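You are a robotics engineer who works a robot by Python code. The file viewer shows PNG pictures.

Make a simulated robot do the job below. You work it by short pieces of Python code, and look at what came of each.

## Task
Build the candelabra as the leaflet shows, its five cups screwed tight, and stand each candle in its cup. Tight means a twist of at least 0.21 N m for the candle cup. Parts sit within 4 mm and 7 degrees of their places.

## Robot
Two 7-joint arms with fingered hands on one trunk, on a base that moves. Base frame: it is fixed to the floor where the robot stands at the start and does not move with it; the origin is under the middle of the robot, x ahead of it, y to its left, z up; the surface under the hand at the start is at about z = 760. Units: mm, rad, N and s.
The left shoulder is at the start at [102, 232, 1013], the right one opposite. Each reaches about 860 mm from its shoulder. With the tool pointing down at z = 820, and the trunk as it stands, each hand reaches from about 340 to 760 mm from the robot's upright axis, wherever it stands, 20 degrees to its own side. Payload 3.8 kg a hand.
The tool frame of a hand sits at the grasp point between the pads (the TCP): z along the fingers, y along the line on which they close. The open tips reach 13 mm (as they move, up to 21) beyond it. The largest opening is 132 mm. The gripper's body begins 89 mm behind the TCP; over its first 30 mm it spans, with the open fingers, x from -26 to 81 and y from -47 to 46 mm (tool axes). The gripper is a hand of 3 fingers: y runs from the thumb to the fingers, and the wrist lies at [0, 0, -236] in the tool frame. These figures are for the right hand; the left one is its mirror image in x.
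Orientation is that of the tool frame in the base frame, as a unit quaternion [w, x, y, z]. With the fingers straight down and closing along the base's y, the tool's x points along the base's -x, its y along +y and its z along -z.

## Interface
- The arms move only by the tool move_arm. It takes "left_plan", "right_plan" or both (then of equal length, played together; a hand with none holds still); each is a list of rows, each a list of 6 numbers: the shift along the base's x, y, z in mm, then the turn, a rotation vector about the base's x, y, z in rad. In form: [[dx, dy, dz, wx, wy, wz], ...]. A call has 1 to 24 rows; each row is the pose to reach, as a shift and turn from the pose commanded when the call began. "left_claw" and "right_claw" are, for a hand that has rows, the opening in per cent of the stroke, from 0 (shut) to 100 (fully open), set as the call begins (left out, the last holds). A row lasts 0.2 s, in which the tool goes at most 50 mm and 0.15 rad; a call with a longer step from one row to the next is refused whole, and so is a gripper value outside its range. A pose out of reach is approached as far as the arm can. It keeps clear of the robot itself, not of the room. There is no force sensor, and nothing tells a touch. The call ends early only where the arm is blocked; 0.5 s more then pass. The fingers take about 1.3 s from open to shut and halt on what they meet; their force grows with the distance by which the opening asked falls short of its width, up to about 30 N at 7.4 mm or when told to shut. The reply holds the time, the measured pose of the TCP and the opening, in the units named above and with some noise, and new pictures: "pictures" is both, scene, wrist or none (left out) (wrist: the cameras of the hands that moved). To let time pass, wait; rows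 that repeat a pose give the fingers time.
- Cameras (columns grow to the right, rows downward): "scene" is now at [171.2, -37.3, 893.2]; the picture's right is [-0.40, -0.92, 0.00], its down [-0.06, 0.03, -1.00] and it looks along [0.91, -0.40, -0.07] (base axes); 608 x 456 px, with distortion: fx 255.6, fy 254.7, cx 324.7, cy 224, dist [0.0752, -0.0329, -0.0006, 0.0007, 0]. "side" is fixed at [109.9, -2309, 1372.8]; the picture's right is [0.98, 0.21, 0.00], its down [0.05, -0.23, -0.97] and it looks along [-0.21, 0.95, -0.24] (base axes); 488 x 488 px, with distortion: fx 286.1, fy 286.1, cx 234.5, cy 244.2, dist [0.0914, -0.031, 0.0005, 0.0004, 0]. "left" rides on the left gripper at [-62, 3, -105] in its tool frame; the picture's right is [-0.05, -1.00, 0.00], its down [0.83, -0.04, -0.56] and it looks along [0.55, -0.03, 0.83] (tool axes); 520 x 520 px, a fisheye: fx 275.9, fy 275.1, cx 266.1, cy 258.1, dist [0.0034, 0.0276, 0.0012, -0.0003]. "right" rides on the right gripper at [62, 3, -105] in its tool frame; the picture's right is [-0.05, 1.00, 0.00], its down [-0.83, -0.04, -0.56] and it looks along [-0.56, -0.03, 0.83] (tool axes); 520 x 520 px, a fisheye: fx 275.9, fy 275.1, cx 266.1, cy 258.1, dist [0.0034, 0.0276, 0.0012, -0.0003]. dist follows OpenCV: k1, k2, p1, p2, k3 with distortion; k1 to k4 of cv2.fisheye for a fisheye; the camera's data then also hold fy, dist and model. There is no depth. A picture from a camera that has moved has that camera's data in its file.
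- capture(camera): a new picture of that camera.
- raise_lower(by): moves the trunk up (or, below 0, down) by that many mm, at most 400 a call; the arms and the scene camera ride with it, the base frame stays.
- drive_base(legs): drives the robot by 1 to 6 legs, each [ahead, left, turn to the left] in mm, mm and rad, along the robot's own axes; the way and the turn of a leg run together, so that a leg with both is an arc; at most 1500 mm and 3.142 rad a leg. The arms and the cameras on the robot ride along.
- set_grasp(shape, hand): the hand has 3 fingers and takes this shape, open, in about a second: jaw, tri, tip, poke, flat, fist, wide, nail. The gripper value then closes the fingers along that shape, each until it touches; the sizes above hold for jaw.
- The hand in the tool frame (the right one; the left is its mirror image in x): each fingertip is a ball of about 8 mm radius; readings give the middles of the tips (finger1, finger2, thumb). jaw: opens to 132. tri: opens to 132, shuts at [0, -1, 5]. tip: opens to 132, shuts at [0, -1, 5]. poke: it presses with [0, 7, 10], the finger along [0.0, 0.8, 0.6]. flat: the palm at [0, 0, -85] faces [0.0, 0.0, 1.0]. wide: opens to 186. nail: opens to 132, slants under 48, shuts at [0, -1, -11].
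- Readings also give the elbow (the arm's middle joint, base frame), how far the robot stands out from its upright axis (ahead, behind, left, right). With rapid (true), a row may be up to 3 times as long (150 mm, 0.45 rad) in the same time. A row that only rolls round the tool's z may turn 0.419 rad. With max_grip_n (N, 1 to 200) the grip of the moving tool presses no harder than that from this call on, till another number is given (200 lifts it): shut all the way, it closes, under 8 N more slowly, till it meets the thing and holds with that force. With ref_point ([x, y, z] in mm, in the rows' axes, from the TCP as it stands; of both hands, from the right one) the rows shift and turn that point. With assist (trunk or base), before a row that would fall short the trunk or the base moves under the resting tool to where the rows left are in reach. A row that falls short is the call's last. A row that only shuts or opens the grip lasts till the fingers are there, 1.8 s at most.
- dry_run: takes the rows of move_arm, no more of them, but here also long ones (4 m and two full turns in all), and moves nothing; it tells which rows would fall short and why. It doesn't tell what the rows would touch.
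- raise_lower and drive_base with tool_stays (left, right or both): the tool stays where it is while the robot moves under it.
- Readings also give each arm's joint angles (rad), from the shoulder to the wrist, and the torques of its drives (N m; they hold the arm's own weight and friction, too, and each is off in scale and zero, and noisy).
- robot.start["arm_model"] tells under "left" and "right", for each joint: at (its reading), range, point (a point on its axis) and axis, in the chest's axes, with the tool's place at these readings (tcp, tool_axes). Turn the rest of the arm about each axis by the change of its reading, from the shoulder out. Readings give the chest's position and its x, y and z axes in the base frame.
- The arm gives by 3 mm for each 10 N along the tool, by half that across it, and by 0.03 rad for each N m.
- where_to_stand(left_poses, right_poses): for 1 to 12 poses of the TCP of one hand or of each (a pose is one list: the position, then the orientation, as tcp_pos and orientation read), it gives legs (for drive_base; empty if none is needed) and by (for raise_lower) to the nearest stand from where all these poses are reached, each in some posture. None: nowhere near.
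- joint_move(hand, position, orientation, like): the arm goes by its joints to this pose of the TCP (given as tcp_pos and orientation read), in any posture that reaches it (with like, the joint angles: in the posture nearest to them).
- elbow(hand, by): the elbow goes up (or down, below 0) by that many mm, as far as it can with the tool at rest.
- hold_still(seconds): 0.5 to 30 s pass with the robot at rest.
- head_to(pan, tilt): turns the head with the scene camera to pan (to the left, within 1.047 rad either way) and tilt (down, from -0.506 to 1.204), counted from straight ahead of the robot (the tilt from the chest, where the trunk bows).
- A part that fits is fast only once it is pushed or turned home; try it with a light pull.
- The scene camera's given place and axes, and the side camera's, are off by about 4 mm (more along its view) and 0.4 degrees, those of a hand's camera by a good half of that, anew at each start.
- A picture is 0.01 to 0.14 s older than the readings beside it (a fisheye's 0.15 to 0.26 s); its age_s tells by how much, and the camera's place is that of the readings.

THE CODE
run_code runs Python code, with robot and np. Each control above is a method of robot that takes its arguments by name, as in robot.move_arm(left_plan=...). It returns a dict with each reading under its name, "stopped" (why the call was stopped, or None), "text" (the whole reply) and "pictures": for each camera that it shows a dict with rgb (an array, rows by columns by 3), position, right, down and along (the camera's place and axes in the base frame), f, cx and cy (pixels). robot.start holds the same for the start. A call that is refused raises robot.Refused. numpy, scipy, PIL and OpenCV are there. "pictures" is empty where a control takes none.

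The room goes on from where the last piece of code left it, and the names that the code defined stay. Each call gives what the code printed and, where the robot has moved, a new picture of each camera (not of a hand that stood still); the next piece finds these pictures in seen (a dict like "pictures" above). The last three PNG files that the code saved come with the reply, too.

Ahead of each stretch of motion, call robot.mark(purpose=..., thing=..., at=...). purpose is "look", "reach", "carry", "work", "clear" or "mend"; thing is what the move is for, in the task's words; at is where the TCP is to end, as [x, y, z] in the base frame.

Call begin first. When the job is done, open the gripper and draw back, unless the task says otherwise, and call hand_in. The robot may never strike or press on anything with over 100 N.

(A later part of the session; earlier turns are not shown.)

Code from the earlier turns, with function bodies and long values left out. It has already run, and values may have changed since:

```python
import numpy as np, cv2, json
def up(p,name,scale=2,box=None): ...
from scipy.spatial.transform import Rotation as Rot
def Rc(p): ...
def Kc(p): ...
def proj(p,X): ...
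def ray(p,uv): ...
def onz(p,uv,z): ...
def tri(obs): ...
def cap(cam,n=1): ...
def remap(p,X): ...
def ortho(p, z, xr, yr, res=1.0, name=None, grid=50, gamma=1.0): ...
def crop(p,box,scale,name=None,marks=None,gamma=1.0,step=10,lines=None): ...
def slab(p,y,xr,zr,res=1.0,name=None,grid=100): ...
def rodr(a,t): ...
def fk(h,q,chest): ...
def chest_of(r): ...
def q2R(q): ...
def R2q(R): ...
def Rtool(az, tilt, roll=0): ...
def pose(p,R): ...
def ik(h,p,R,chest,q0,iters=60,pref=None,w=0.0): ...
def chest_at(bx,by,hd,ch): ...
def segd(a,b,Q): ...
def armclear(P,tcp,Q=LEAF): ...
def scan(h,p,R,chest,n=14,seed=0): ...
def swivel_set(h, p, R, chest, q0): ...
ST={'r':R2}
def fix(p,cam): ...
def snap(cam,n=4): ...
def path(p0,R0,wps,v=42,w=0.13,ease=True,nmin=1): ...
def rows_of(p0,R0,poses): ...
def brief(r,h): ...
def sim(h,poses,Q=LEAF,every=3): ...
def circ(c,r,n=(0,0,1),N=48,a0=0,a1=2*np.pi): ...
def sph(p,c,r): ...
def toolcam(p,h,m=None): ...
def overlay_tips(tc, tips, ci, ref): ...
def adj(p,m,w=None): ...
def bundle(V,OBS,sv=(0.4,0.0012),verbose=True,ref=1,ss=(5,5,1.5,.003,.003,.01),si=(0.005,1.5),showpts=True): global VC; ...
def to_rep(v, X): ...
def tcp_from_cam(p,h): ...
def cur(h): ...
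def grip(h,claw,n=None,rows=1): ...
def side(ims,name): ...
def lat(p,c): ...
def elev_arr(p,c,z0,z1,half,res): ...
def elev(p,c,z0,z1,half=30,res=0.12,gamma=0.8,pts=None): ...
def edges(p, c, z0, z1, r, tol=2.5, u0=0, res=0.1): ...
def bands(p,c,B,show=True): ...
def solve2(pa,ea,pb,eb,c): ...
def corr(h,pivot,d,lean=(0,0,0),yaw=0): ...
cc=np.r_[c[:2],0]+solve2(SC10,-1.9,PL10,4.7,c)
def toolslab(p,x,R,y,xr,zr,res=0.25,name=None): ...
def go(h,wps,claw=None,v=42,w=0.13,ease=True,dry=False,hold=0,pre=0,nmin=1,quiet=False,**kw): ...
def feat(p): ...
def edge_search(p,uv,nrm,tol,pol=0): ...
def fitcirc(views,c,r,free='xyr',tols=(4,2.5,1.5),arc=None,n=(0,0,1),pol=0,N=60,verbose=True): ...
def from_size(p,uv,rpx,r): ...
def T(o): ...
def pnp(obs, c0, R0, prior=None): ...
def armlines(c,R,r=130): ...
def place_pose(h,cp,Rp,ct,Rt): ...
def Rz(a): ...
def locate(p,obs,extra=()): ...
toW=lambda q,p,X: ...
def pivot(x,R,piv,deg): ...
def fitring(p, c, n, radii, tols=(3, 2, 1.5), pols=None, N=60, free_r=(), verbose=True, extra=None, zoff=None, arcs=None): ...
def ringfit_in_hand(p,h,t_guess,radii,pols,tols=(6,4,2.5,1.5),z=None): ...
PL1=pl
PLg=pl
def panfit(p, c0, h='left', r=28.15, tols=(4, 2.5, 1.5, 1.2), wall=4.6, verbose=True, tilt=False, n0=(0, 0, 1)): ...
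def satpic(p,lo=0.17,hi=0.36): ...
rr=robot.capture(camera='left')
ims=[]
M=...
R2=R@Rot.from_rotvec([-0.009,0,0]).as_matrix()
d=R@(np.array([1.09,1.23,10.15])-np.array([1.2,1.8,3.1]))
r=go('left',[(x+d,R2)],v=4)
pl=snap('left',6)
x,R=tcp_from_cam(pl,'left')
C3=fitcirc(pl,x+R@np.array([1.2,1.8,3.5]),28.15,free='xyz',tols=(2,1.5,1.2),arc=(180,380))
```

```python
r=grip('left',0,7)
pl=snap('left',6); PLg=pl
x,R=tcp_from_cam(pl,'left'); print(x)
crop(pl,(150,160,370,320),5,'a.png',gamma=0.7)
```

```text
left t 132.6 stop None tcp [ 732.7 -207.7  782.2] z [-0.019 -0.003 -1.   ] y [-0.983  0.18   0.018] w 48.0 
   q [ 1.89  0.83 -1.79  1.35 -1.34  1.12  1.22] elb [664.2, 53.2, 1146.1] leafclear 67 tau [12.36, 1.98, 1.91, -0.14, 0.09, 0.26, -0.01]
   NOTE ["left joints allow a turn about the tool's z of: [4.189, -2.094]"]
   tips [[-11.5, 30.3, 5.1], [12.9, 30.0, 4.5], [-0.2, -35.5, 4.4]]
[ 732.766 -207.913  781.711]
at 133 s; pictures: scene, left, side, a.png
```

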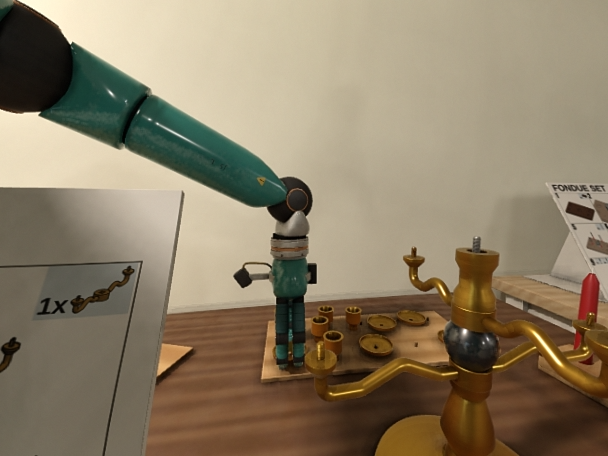

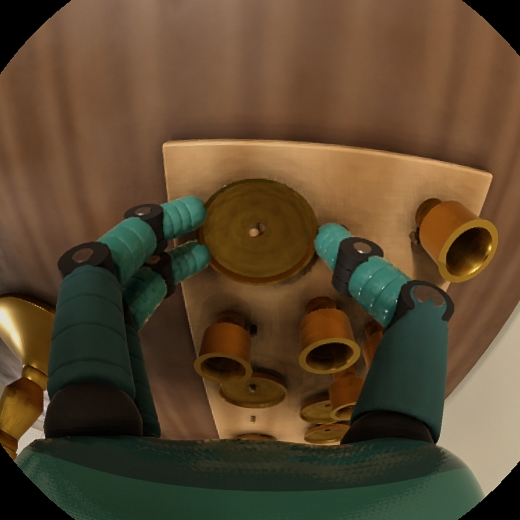

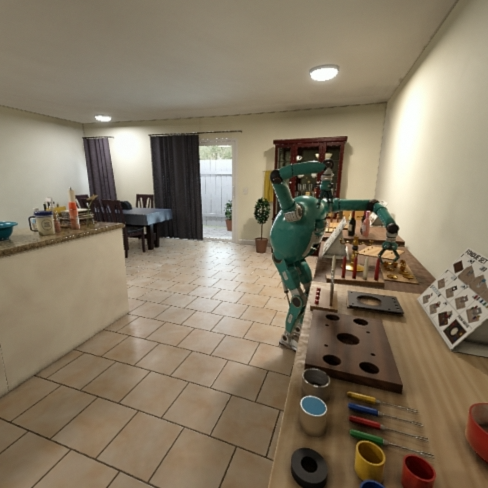

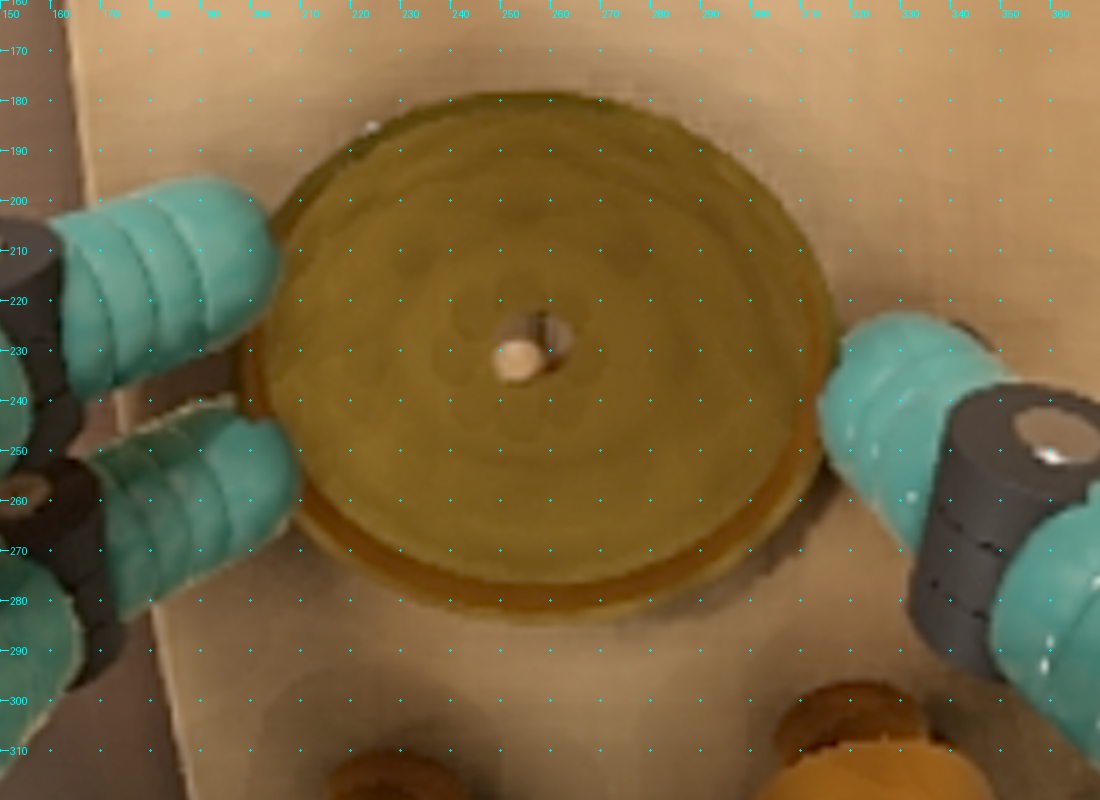

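```python
robot.mark(purpose='carry',thing='drip pan',at=[502,-318,990])
r=robot.move_arm(left_plan=[[0,0,3,0,0,0],[0,0,7,0,0,0]]); ST['r']=r; brief(r,'left'); print(r['left_fingertips'])
pl=snap('left',6)
side([crop(PLg,(180,165,340,300),4,gamma=0.7),crop(pl,(180,165,340,300),4,gamma=0.7)],'a.png')
```

```text
left t 133.4 stop None tcp [ 733.1 -208.2  788.9] z [-0.024  0.001 -1.   ] y [-0.984  0.179  0.024] w 47.7 
   q [ 1.9   0.83 -1.79  1.35 -1.33  1.13  1.22] elb [664.2, 53.9, 1148.1] leafclear 69 tau [14.77, 3.29, 2.65, -0.32, -0.22, 0.05, -0.01]
   NOTE ["left joints allow a turn about the tool's z of: [4.189, -2.094]"]
[[-11.5, 30.3, 5.1], [12.9, 30.0, 4.5], [0.7, -33.8, 4.4]]
at 133 s; pictures: scene, left, side, a.png
```

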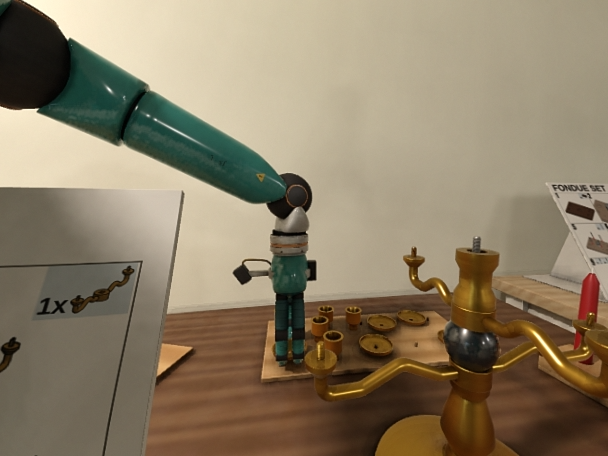

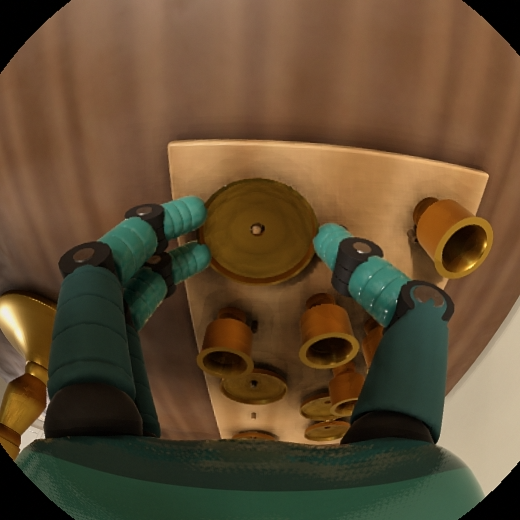

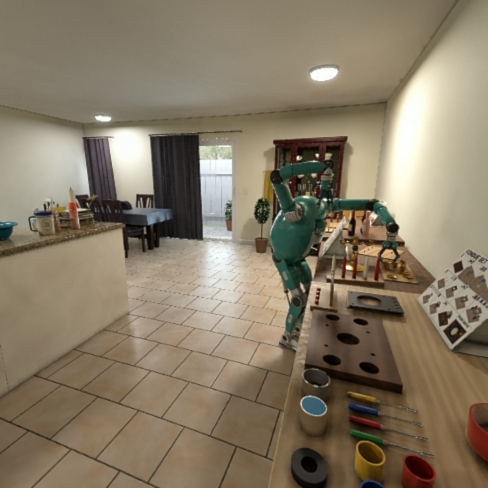

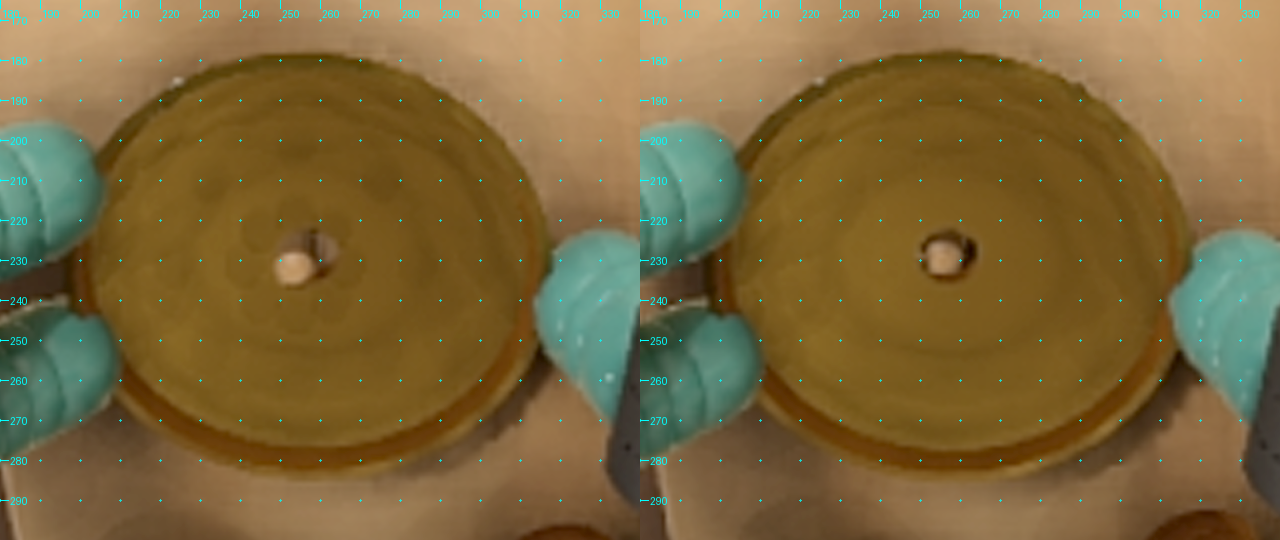

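```python
x,R=tcp_from_cam(pl,'left')
def panrim(p,h,t0,r=28.15,tols=(2,1.5,1.2),n=(0,0,1),free='xyz',verbose=True):
    # far half and sides of the rim's top edge, fingers left out by the robust loss
    x,R=tcp_from_cam(p,h); c0=x+R@np.array(t0,float); d=p['position']-c0; a=np.degrees(np.arctan2(d[1],d[0]))
    C=fitcirc(p,c0,r,free=free,tols=tols,arc=(a+65,a+295),n=n,verbose=verbose)
    t=(C[:3]-x)@R
    if verbose: print('  tool',t.round(2))
    return C,t
C3,PT_=panrim(pl,'left',(0.9,1.3,5.0))
H=fitcirc(pl,C3[:3]-[0,0,8],3.45,free='xyr',tols=(2,1.2),pol=0,N=30)
for dz in (6,7,8,9): 
    hh=onz(pl,proj(pl,H[:3]),C3[2]-dz); print(dz,(hh-C3[:3]).round(2))
crop(pl,(180,165,340,300),7,'a.png',gamma=0.7,lines=[circ(C3[:3],C3[3]),circ(H[:3],H[3])])
```

```text
circle [ 730.4  -209.86  779.88   28.15] med res 0.54
  tool [2.2  0.74 7.41]
circle [ 730.02 -209.05  771.88    2.94] med res 0.24
6 [-0.14  1.83 -6.  ]
7 [-0.26  1.31 -7.  ]
8 [-0.37  0.8  -8.  ]
9 [-0.49  0.28 -9.  ]
at 133 s; pictures: a.png
```

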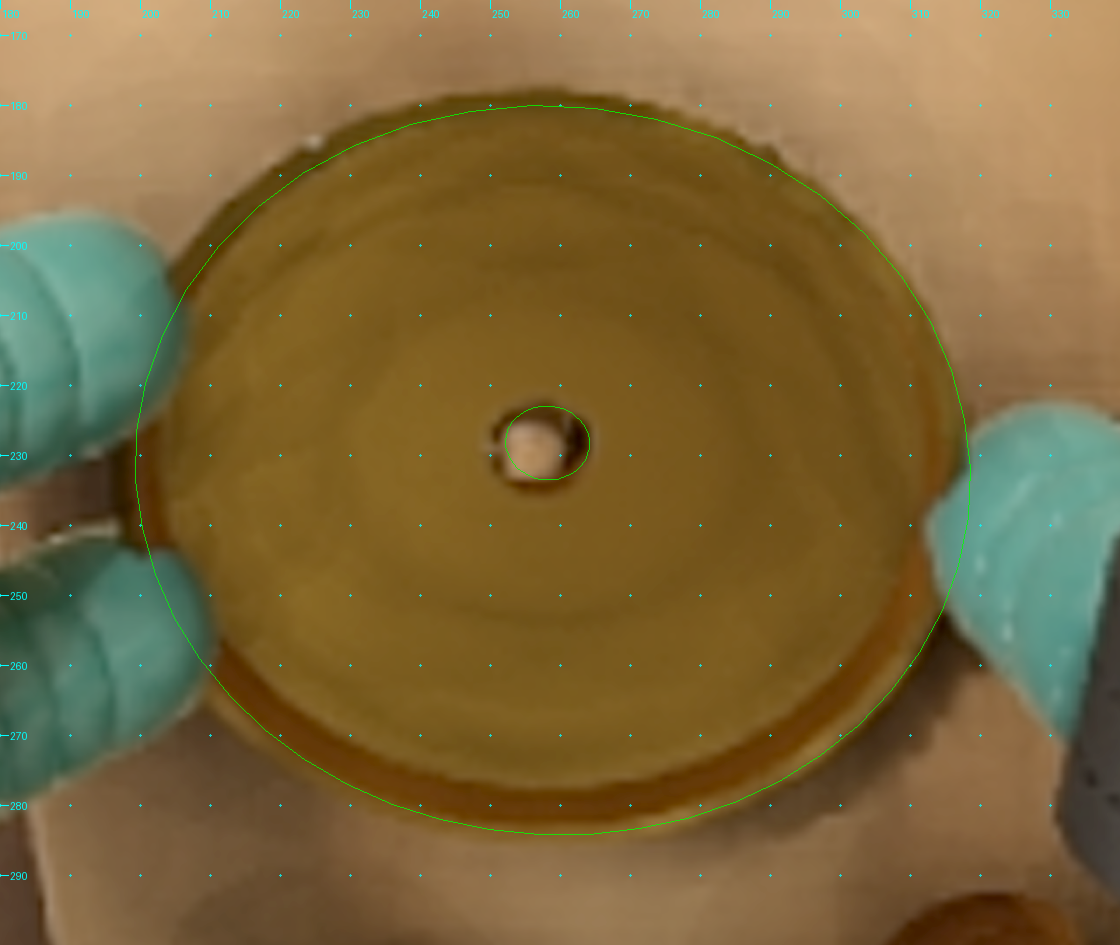

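```python
xg,Rgp=tcp_from_cam(PLg,'left'); PANT=np.array([0.8,1.6,5.0])
x,R=cur('left')
R1=Rz(np.radians(-35))@Rgp if abs(Rz(1.0)[0,0]-np.cos(1.0))<1e-9 else Rz(-35)@Rgp
U,_,Vt=np.linalg.svd(R1); R1=U@Vt
print(R1.round(3))
p1=np.array([500.8,-315.5,1011.6])-R1@PANT; print(p1)
wps=[(x+[0,0,45],R),((700,-213,935),R),((590,-262,1022),R1),(p1+[10,7,2],R1),(p1,R1)]
r=go('left',wps,v=34,hold=3)
ps=snap('scene',6); pl=snap('left',6)
side([elev(ps,cc,950,1040,half=40,res=0.11),crop(pl,(180,120,340,300),4.5,gamma=0.7)],'a.png')
```

```text
[[-0.71  -0.704 -0.016]
 [-0.704  0.71   0.011]
 [ 0.004  0.019 -1.   ]]
[ 502.576 -316.126 1016.565]
left t 136.9 stop None tcp [ 504.1 -315.5 1016.9] z [-0.012  0.008 -1.   ] y [-0.706  0.708  0.014] w 47.6 
   q [ 2.33  0.6  -1.53  1.57 -1.11  1.45  1.17] elb [597.1, -32.4, 1277.8] leafclear 122 tau [11.98, 3.79, 2.98, -1.38, -0.18, 0.03, -0.03]
   NOTE ["left joints allow a turn about the tool's z of: [4.189, -2.443]"]
at 137 s; pictures: scene, left, side, a.png
```

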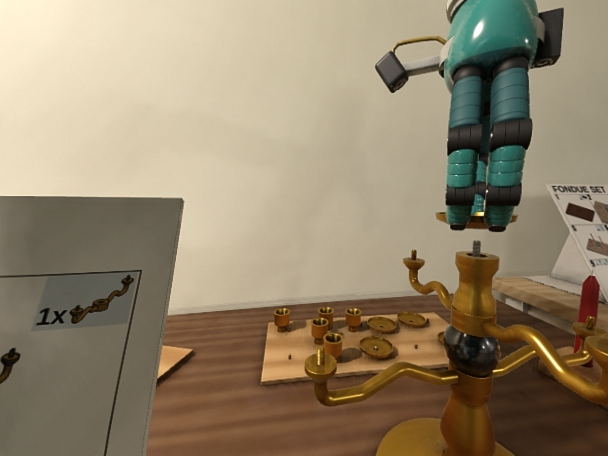

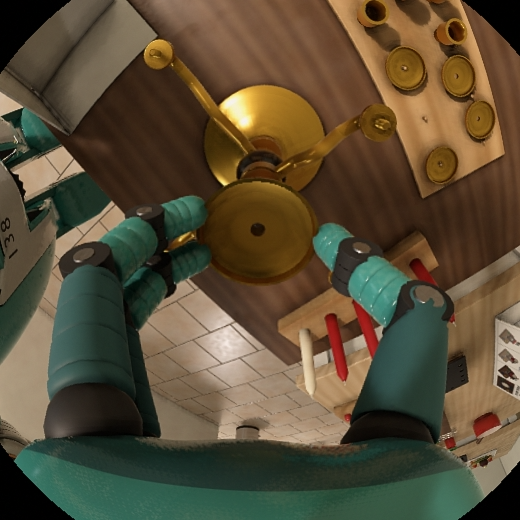

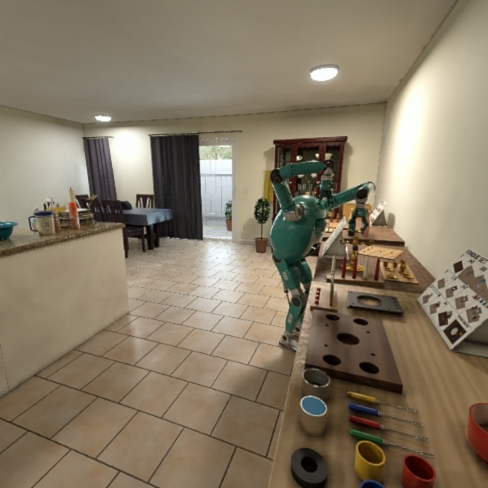

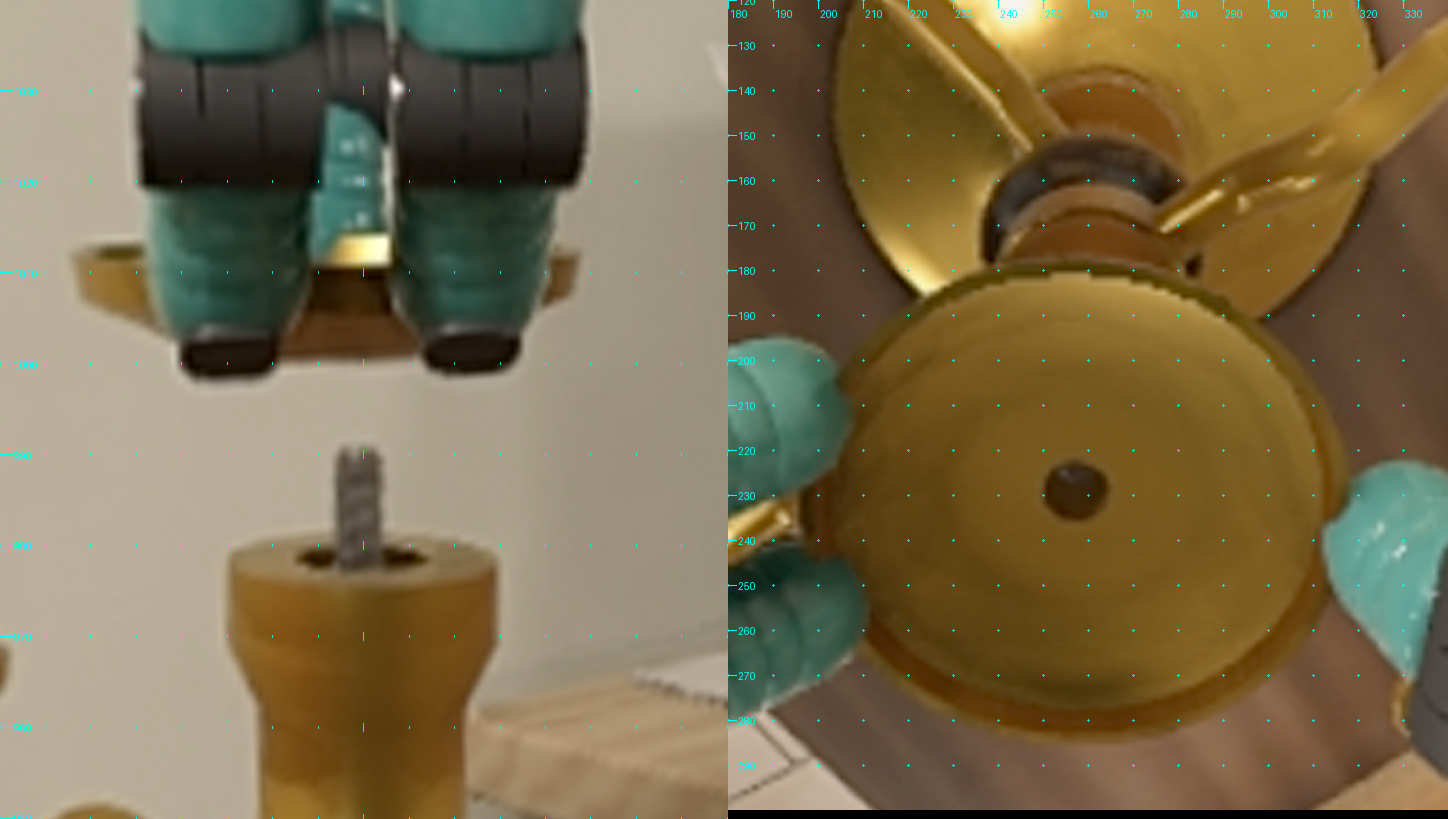

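```python
os_,pts=bands(ps,cc,[(980,988,2.7,1.5,-0.6),(1009.5,1011.5,27.7,2,-4.1),(970,976,14.8,2,0)])
x,R=tcp_from_cam(pl,'left')
hz=(x+R@np.array([0,0,12.8]))[2]
H=fitcirc(pl,onz(pl,(257.3,229),hz),3.4,free='xyr',tols=(2,1.2),pol=1,N=30); print('hole tool',((H[:3]-x)@R).round(2),'lat',lat(pl,cc)@(H[:3]-cc),'scene lat',lat(ps,cc)@(H[:3]-cc))
Cf=fitcirc(pl,(501,-316,766.1),77.5,free='xyz',tols=(5,3,1.5),arc=(-60,150)); print('foot lat',lat(pl,cc)@(Cf[:3]-cc),lat(ps,cc)@(Cf[:3]-cc))
a=np.degrees(np.arctan2(*(pl['position']-cc)[[1,0]]))
Ch=fitcirc(pl,(501,-316,916.5),16.2,free='xy',tols=(3,1.5),arc=(a-60,a+50),N=30); print('hub lat',lat(pl,cc)@(Ch[:3]-cc),lat(ps,cc)@(Ch[:3]-cc))
Cn=fitcirc(pl,(501,-316,932.5),14.9,free='xy',tols=(3,1.5),arc=(a-60,a+50),N=30); print('neck lat',lat(pl,cc)@(Cn[:3]-cc),lat(ps,cc)@(Cn[:3]-cc))
side([elev(ps,cc,950,1040,half=40,res=0.14,pts=pts),crop(pl,(215,125,305,245),7,gamma=0.7,lines=[circ(H[:3],H[3]),circ(Ch[:3],Ch[3]),(circ(Cn[:3],Cn[3]),1),(circ(Cf[:3],Cf[3]),2)])],'a.png')
```

```text
scene lat [-0.76 -0.65  0.  ] z984:-0.56(r2.5) z1010:-4.17(r27.7) z973:-0.14(r14.9)
circle [ 502.69 -314.99 1004.65    3.53] med res 0.1
hole tool [ 0.61  1.49 12.82] lat -0.6343169583385542 scene lat -3.0833059520536783
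circle [ 501.1  -316.89  766.8    77.5 ] med res 0.1
foot lat -0.9534679261704464 -0.6370330528931716
circle [ 499.91 -317.56  916.5    16.2 ] med res 0.15
hub lat -0.6401222047801586 0.6989002562759975
circle [ 501.09 -316.71  932.5    14.9 ] med res 0.22
neck lat -0.8166776763783885 -0.7400699721620834
at 137 s; pictures: a.png
```

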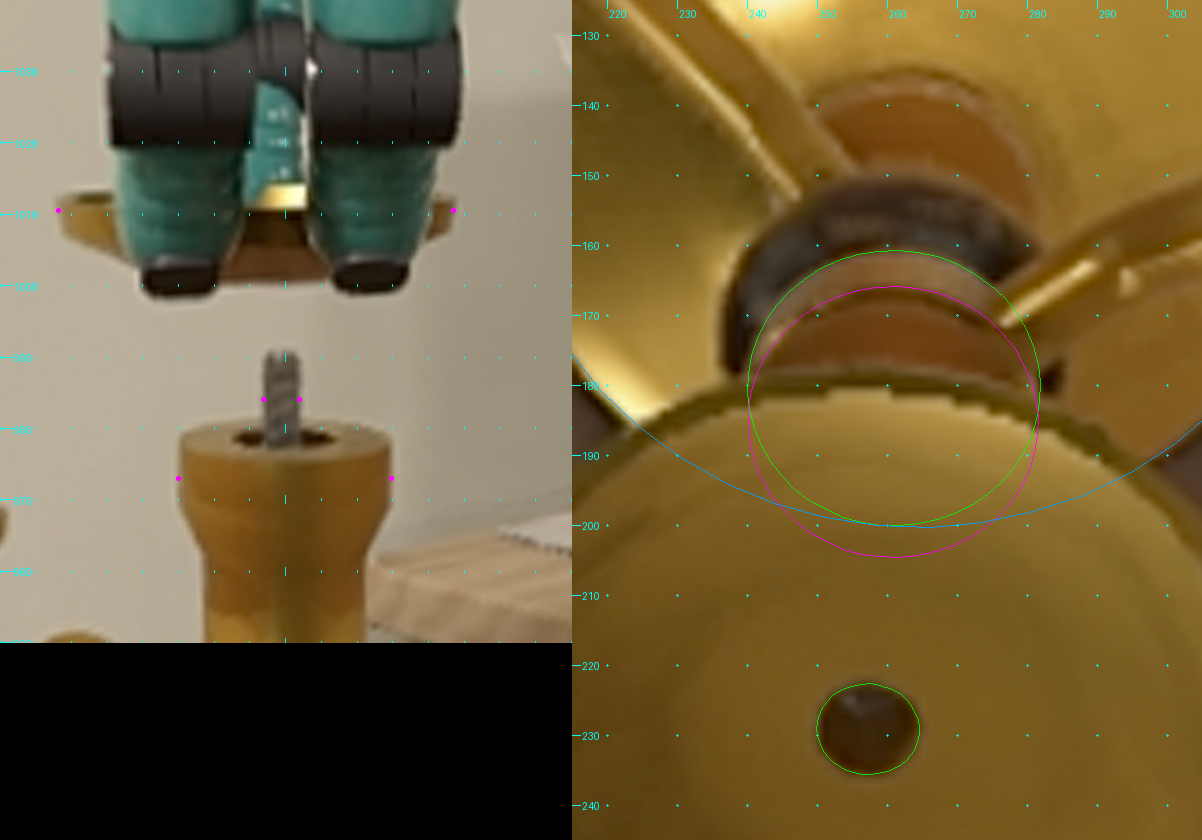

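```python
d=solve2(ps,3.6,pl,-0.1,cc); x,R=cur('left')
r=go('left',[(x+d+[0,0,-7.5],R)],v=5,hold=1)
def chk_pan(c,zs,ztop,hpix=(257.3,229),u0=-0.6,name='a.png'):
    global ps,pl
    ps=snap('scene',6); pl=snap('left',8); x,R=tcp_from_cam(pl,'left'); zr=(x+R@PANT)[2]
    os_,pts=bands(ps,c,[(zs-9,zs-3,2.7,1.5,u0),(zr-2.2,zr-0.2,27.7,3,u0)])
    hz=(x+R@np.array([0,0,12.8]))[2]
    H=fitcirc(pl,onz(pl,hpix,hz),3.5,free='xy',tols=(2,1.2),N=30); print('hole tool',((H[:3]-x)@R).round(2),'lat',lat(pl,c)@(H[:3]-c))
    u,v=proj(pl,H[:3]); 
    side([elev(ps,c,zs-35,zs+40,half=40,res=0.12,pts=pts),crop(pl,(u-18,v-18,u+18,v+18),17,gamma=0.5,step=5,lines=[circ(H[:3],H[3]),(circ(np.r_[H[:2],zs],2.7),1)])],name)
    return H
H=chk_pan(cc,991,0)
```

```text
left t 137.9 stop None tcp [ 501.  -318.4 1008.6] z [-0.01   0.009 -1.   ] y [-0.706  0.708  0.013] w 47.6 
   q [ 2.33  0.58 -1.54  1.57 -1.12  1.44  1.18] elb [598.9, -35.5, 1274.5] leafclear 121 tau [12.03, 2.92, 2.88, -1.82, -0.19, 0.05, -0.04]
   NOTE ["left joints allow a turn about the tool's z of: [4.189, -2.443]"]
scene lat [-0.76 -0.65  0.  ] z985:-0.53(r2.5) z1003:-0.71(r27.6)
circle [ 498.84 -316.67  995.94    3.5 ] med res 0.11
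hole tool [ 0.61  1.46 12.82] lat 0.754950918702103
at 138 s; pictures: scene, left, side, a.png
```

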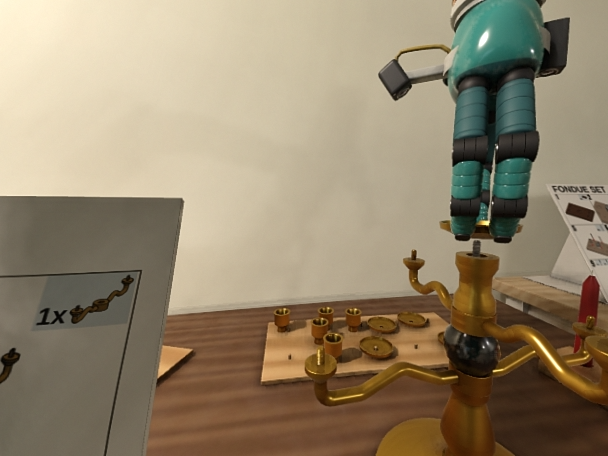

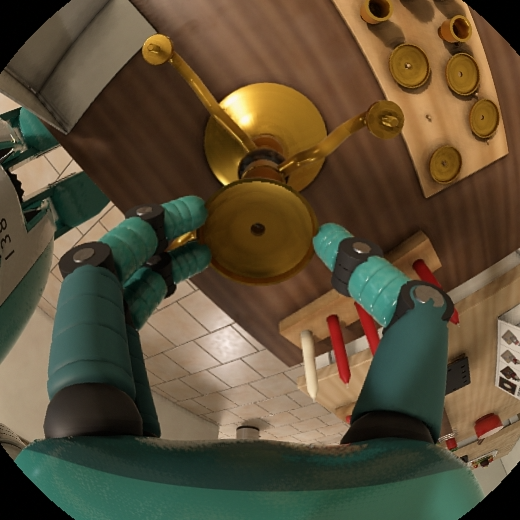

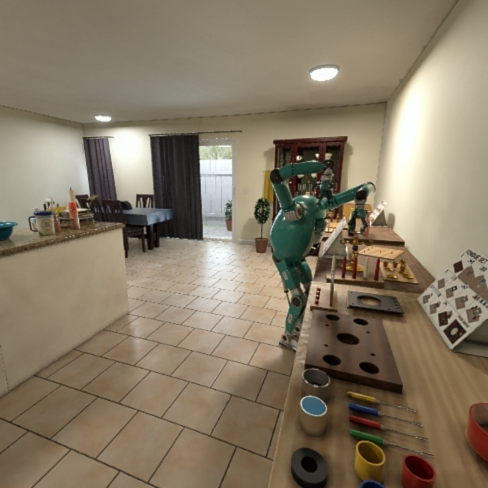

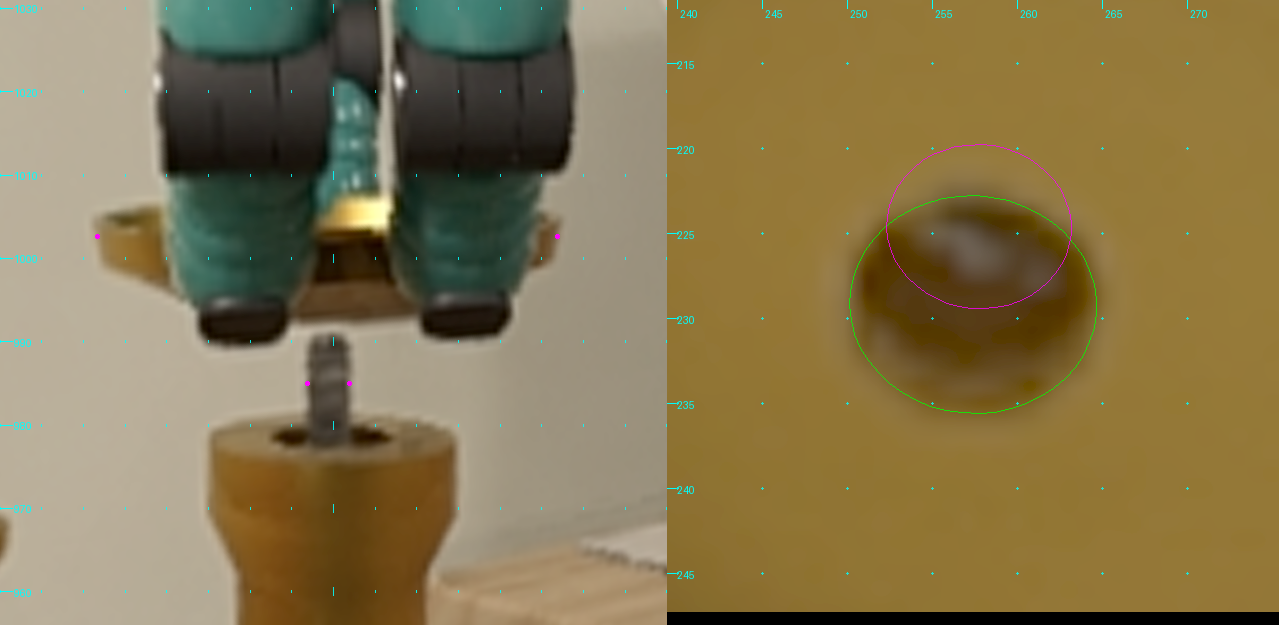

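```python
def axis_lat(pl,c,verbose=False):
    a=np.degrees(np.arctan2(*(pl['position']-c)[[1,0]]))
    Cf=fitcirc(pl,(c[0]+.5,c[1],766.3),77.5,free='xyz',tols=(5,3,1.5),arc=(a-105,a+105),verbose=verbose)
    Ch=fitcirc(pl,(Cf[0],Cf[1],916),16.2,free='xy',tols=(3,1.5),arc=(a-60,a+50),N=30,verbose=verbose)
    Cn=fitcirc(pl,(Cf[0],Cf[1],932.5),14.9,free='xy',tols=(3,1.5),arc=(a-60,a+50),N=30,verbose=verbose)
    o=[lat(pl,c)@(C[:3]-c) for C in (Cf,Ch,Cn)]; print('axis lat foot,hub,neck',np.round(o,2)); return o
o=axis_lat(pl,cc); e=np.mean(o[1:])-0.755; print(e)
if abs(e)<0.9:
    d=solve2(ps,0.15,pl,e*0.6,cc); x,R=cur('left')
    r=go('left',[(x+d+[0,0,-6.5],R)],v=2.5)
    H=chk_pan(cc,991,0)
```

```text
axis lat foot,hub,neck [-0.95 -0.51 -1.41]
-1.7132860539698664
at 138 s; pictures: none, as the robot has not moved
```

```python
pl=snap('left',25)
o=axis_lat(pl,cc,True)
def stretch(p,box,scale,lo=1,hi=99.5):
    x0,y0,x1,y1=[int(round(b)) for b in box]; f=p['rgb'].astype(float); sub=f[y0:y1,x0:x1]
    a,b=np.percentile(sub,lo,axis=(0,1)),np.percentile(sub,hi,axis=(0,1)); q={k:v for k,v in p.items() if k!='F'}
    q['rgb']=(np.clip((f-a)/(b-a),0,1)*255).astype(np.uint8); return q
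qs=stretch(pl,(250,222,265,236),1)
blue={k:v for k,v in qs.items()}; blue['rgb']=np.repeat(qs['rgb'][...,2:3],3,2)
lp=lat(pl,cc)
side([crop(qs,(245,215,271,241),20,step=5),crop(blue,(245,215,271,241),20,step=5,lines=[circ(np.r_[(H[:3]-1.5*lp)[:2],991],2.7)])],'a.png')
elev(pl,cc,860,1020,half=32,res=0.15).save('b.png')
```

```text
circle [ 500.04 -317.89  764.72   77.5 ] med res 0.09
circle [ 499.35 -317.94  916.     16.2 ] med res 0.09
circle [ 500.97 -317.64  932.5    14.9 ] med res 0.21
axis lat foot,hub,neck [-0.95 -0.51 -1.42]
at 138 s; pictures: a.png, b.png
```

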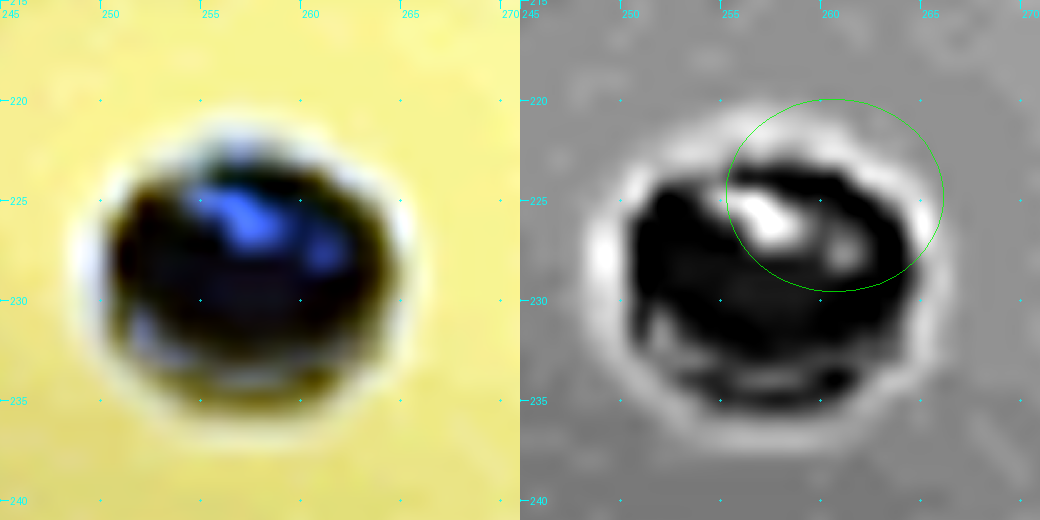

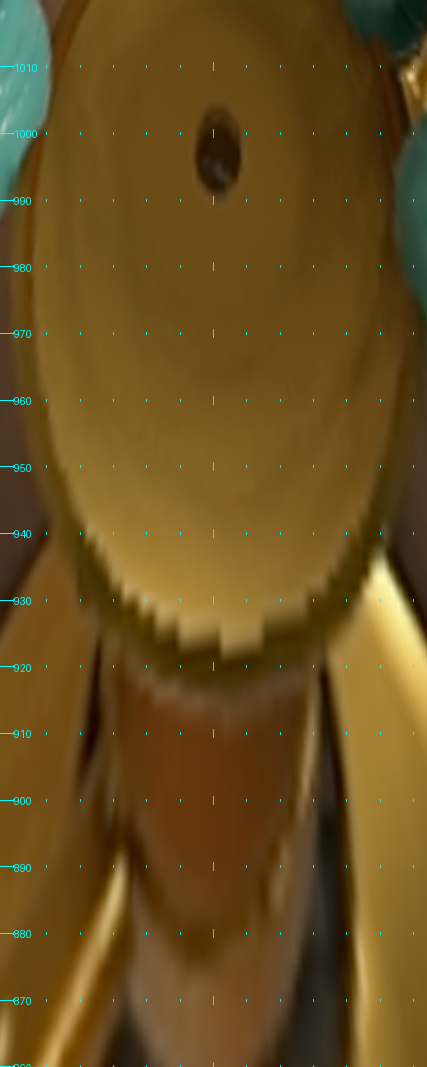

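```python
d=solve2(ps,0.15,pl,-1.4,cc); x,R=cur('left')
r=go('left',[(x+d+[0,0,-0.6],R)],v=5,hold=0)
H=chk_pan(cc,991,0); o=axis_lat(pl,cc)
qs=stretch(pl,(250,222,265,236),1); crop(qs,(245,215,271,241),20,'b.png',step=5,lines=[circ(np.r_[H[:2],991],2.7)])
```

```text
left t 138.5 stop None tcp [ 503.2 -319.7 1010.2] z [-0.012  0.008 -1.   ] y [-0.706  0.708  0.014] w 47.6 
   q [ 2.33  0.58 -1.54  1.57 -1.12  1.44  1.18] elb [596.9, -36.1, 1273.8] leafclear 121 tau [12.14, 3.27, 3.06, -1.45, -0.2, 0.0, 0.02]
   NOTE ["left joints allow a turn about the tool's z of: [4.189, -2.443]"]
scene lat [-0.76 -0.65  0.  ] z985:-0.59(r2.6) z1003:-0.50(r27.6)
circle [ 499.33 -317.02  996.23    3.5 ] med res 0.09
hole tool [ 0.61  1.46 12.82] lat 0.15638164091553192
axis lat foot,hub,neck [0.66 0.9  0.06]
at 138 s; pictures: scene, side, a.png, b.png
```

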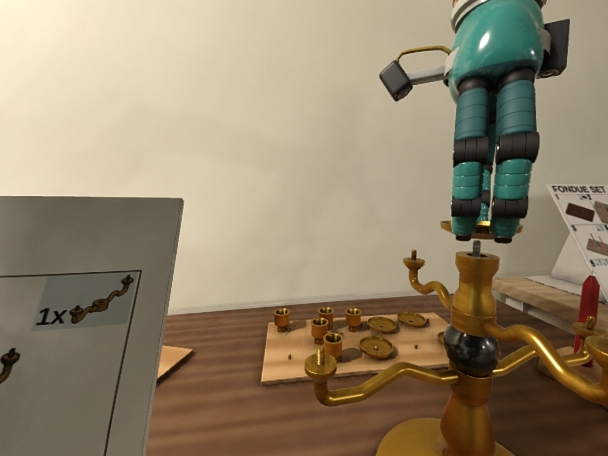

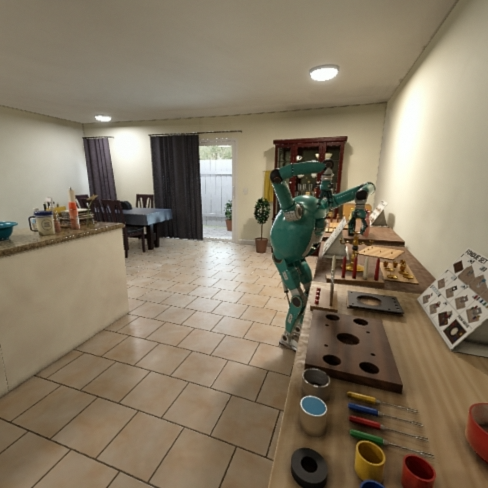

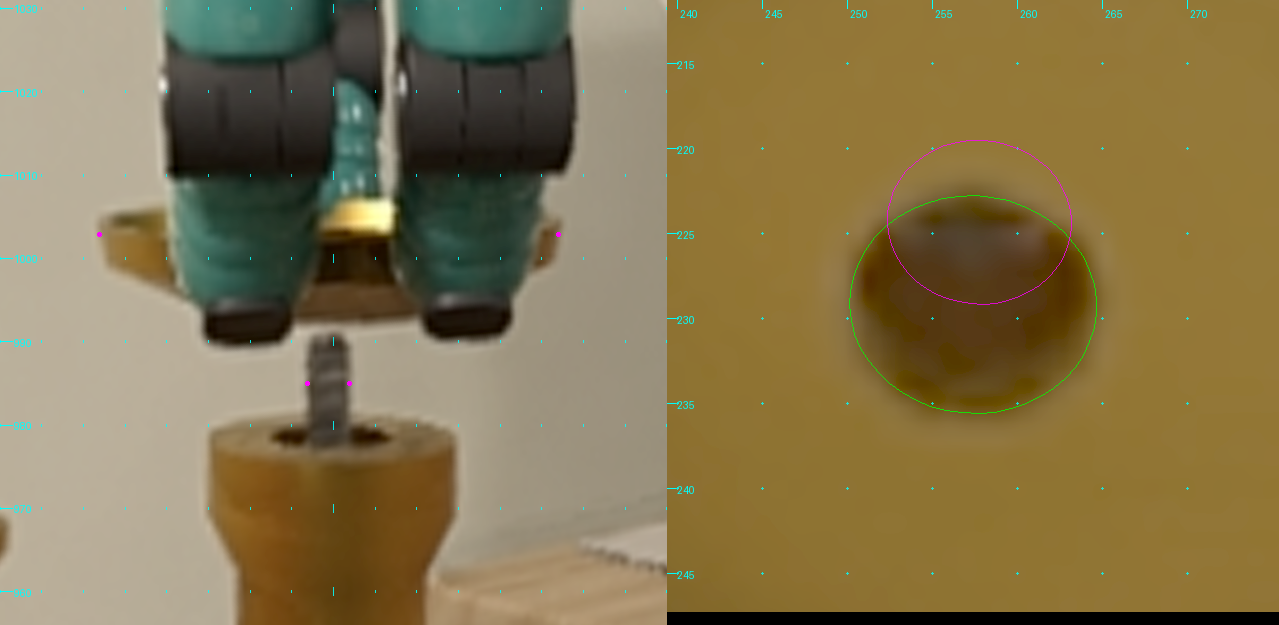

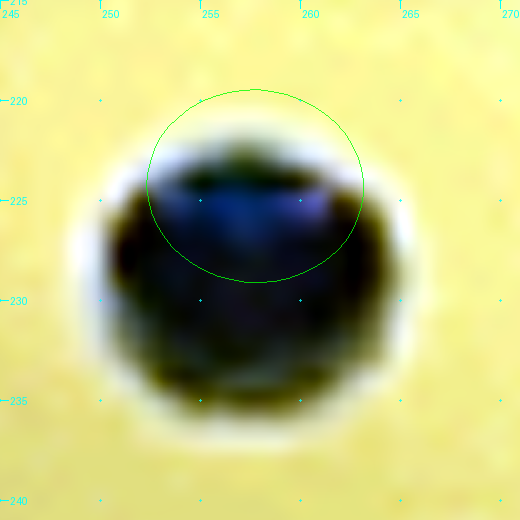

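```python
x,R=cur('left')
r=go('left',[(x+[0,0,-7.5],R)],v=2.5)
H=chk_pan(cc,991,0)
```

```text
left t 139.7 stop None tcp [ 500.9 -318.3 1002.5] z [-0.012  0.008 -1.   ] y [-0.706  0.708  0.014] w 47.6 
   q [ 2.35  0.58 -1.57  1.58 -1.1   1.41  1.18] elb [595.6, -39.0, 1271.8] leafclear 118 tau [12.15, 2.94, 3.11, -1.4, -0.13, -0.05, 0.01]
   NOTE ["left joints allow a turn about the tool's z of: [4.189, -2.443]"]
scene lat [-0.76 -0.65  0.  ] z985:-0.54(r2.5) z995:0.30(r27.5)
circle [ 499.07 -318.12  988.72    3.5 ] med res 0.14
hole tool [ 0.67  1.49 12.82] lat -0.4781863481521125
at 140 s; pictures: scene, left, side, a.png
```

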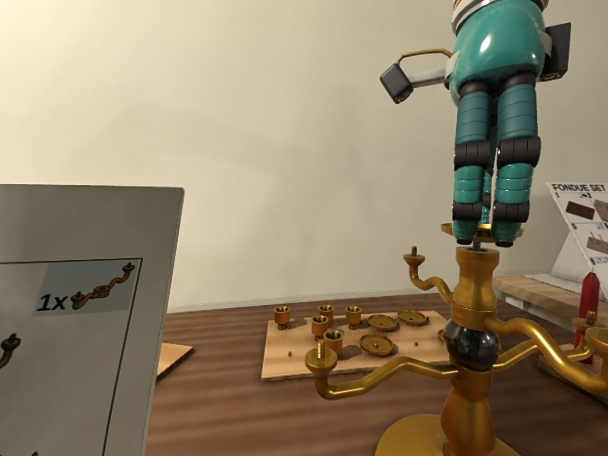

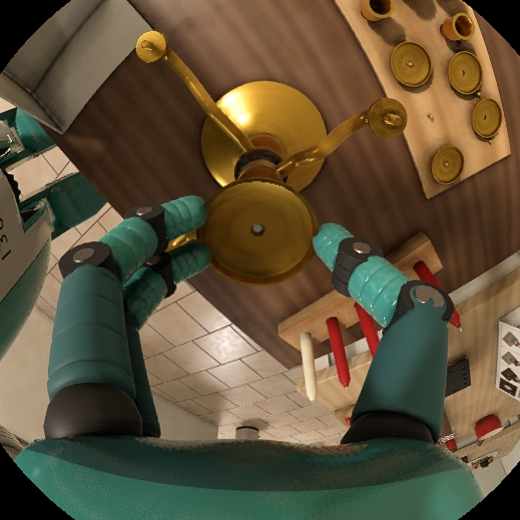

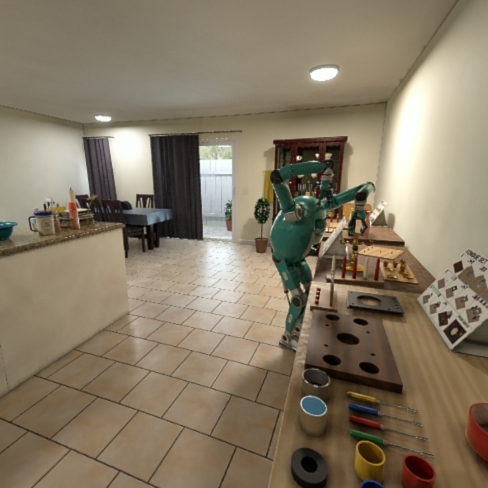

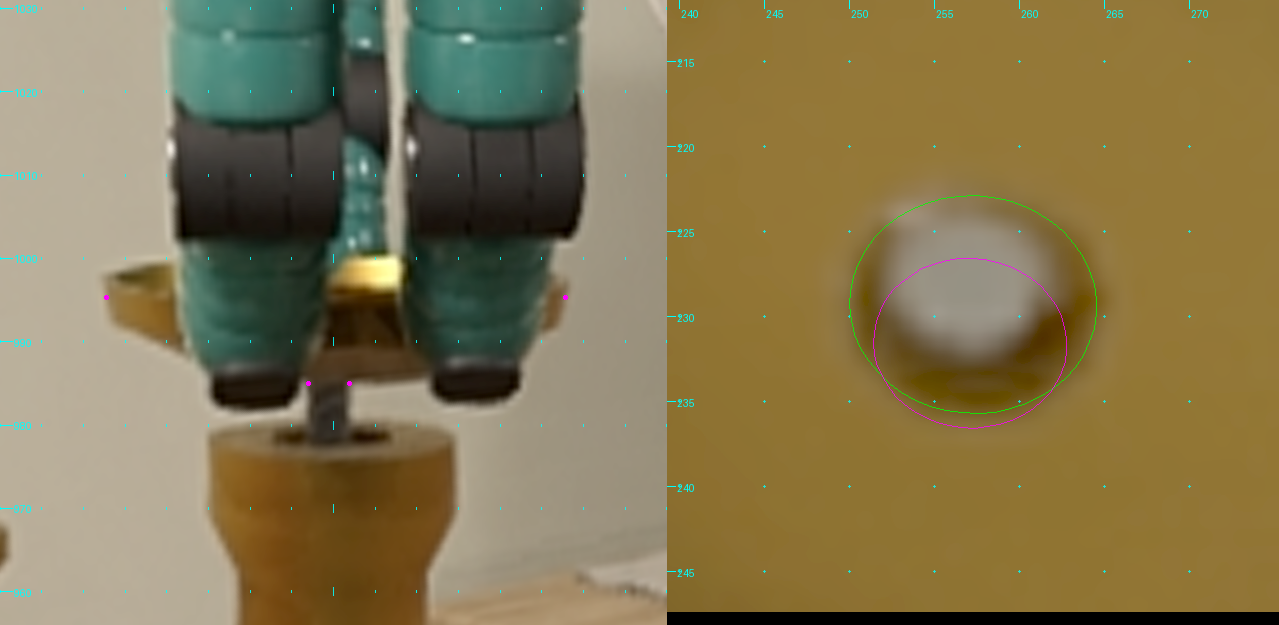

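```python
d=solve2(ps,-0.7,pl,0,cc); x,R=cur('left')
r=go('left',[(x+d+[0,0,-7.2],R)],v=3.5)
robot.mark(purpose='clear',thing='drip pan',at=[501,-318,1030])
r=grip('left',48)
ps=snap('scene',6); pl=snap('left',6)
side([elev(ps,cc,950,1040,half=40,res=0.12),crop(pl,(180,150,340,300),5,gamma=0.7)],'a.png')
```

```text
left t 140.8 stop None tcp [ 501.1 -319.   995.5] z [-0.01   0.009 -1.   ] y [-0.706  0.708  0.013] w 47.6 
   q [ 2.34  0.58 -1.58  1.59 -1.11  1.4   1.18] elb [595.8, -38.5, 1270.9] leafclear 117 tau [12.21, 3.13, 2.76, -1.47, -0.15, 0.07, 0.01]
   NOTE ["left joints allow a turn about the tool's z of: [4.189, -2.443]"]
left t 142.0 stop None tcp [ 501.2 -319.1  995.6] z [-0.012  0.008 -1.   ] y [-0.706  0.708  0.014] w 62.9 
   q [ 2.34  0.58 -1.58  1.59 -1.11  1.4   1.18] elb [595.8, -38.5, 1270.9] leafclear 117 tau [12.33, 3.51, 2.91, -1.59, -0.19, 0.09, 0.0]
   NOTE ["left joints allow a turn about the tool's z of: [4.189, -2.443]"]
   tips [[-11.8, 39.0, 5.4], [12.2, 39.3, 5.3], [0.3, -40.4, 4.0]]
at 142 s; pictures: scene, left, side, a.png
```

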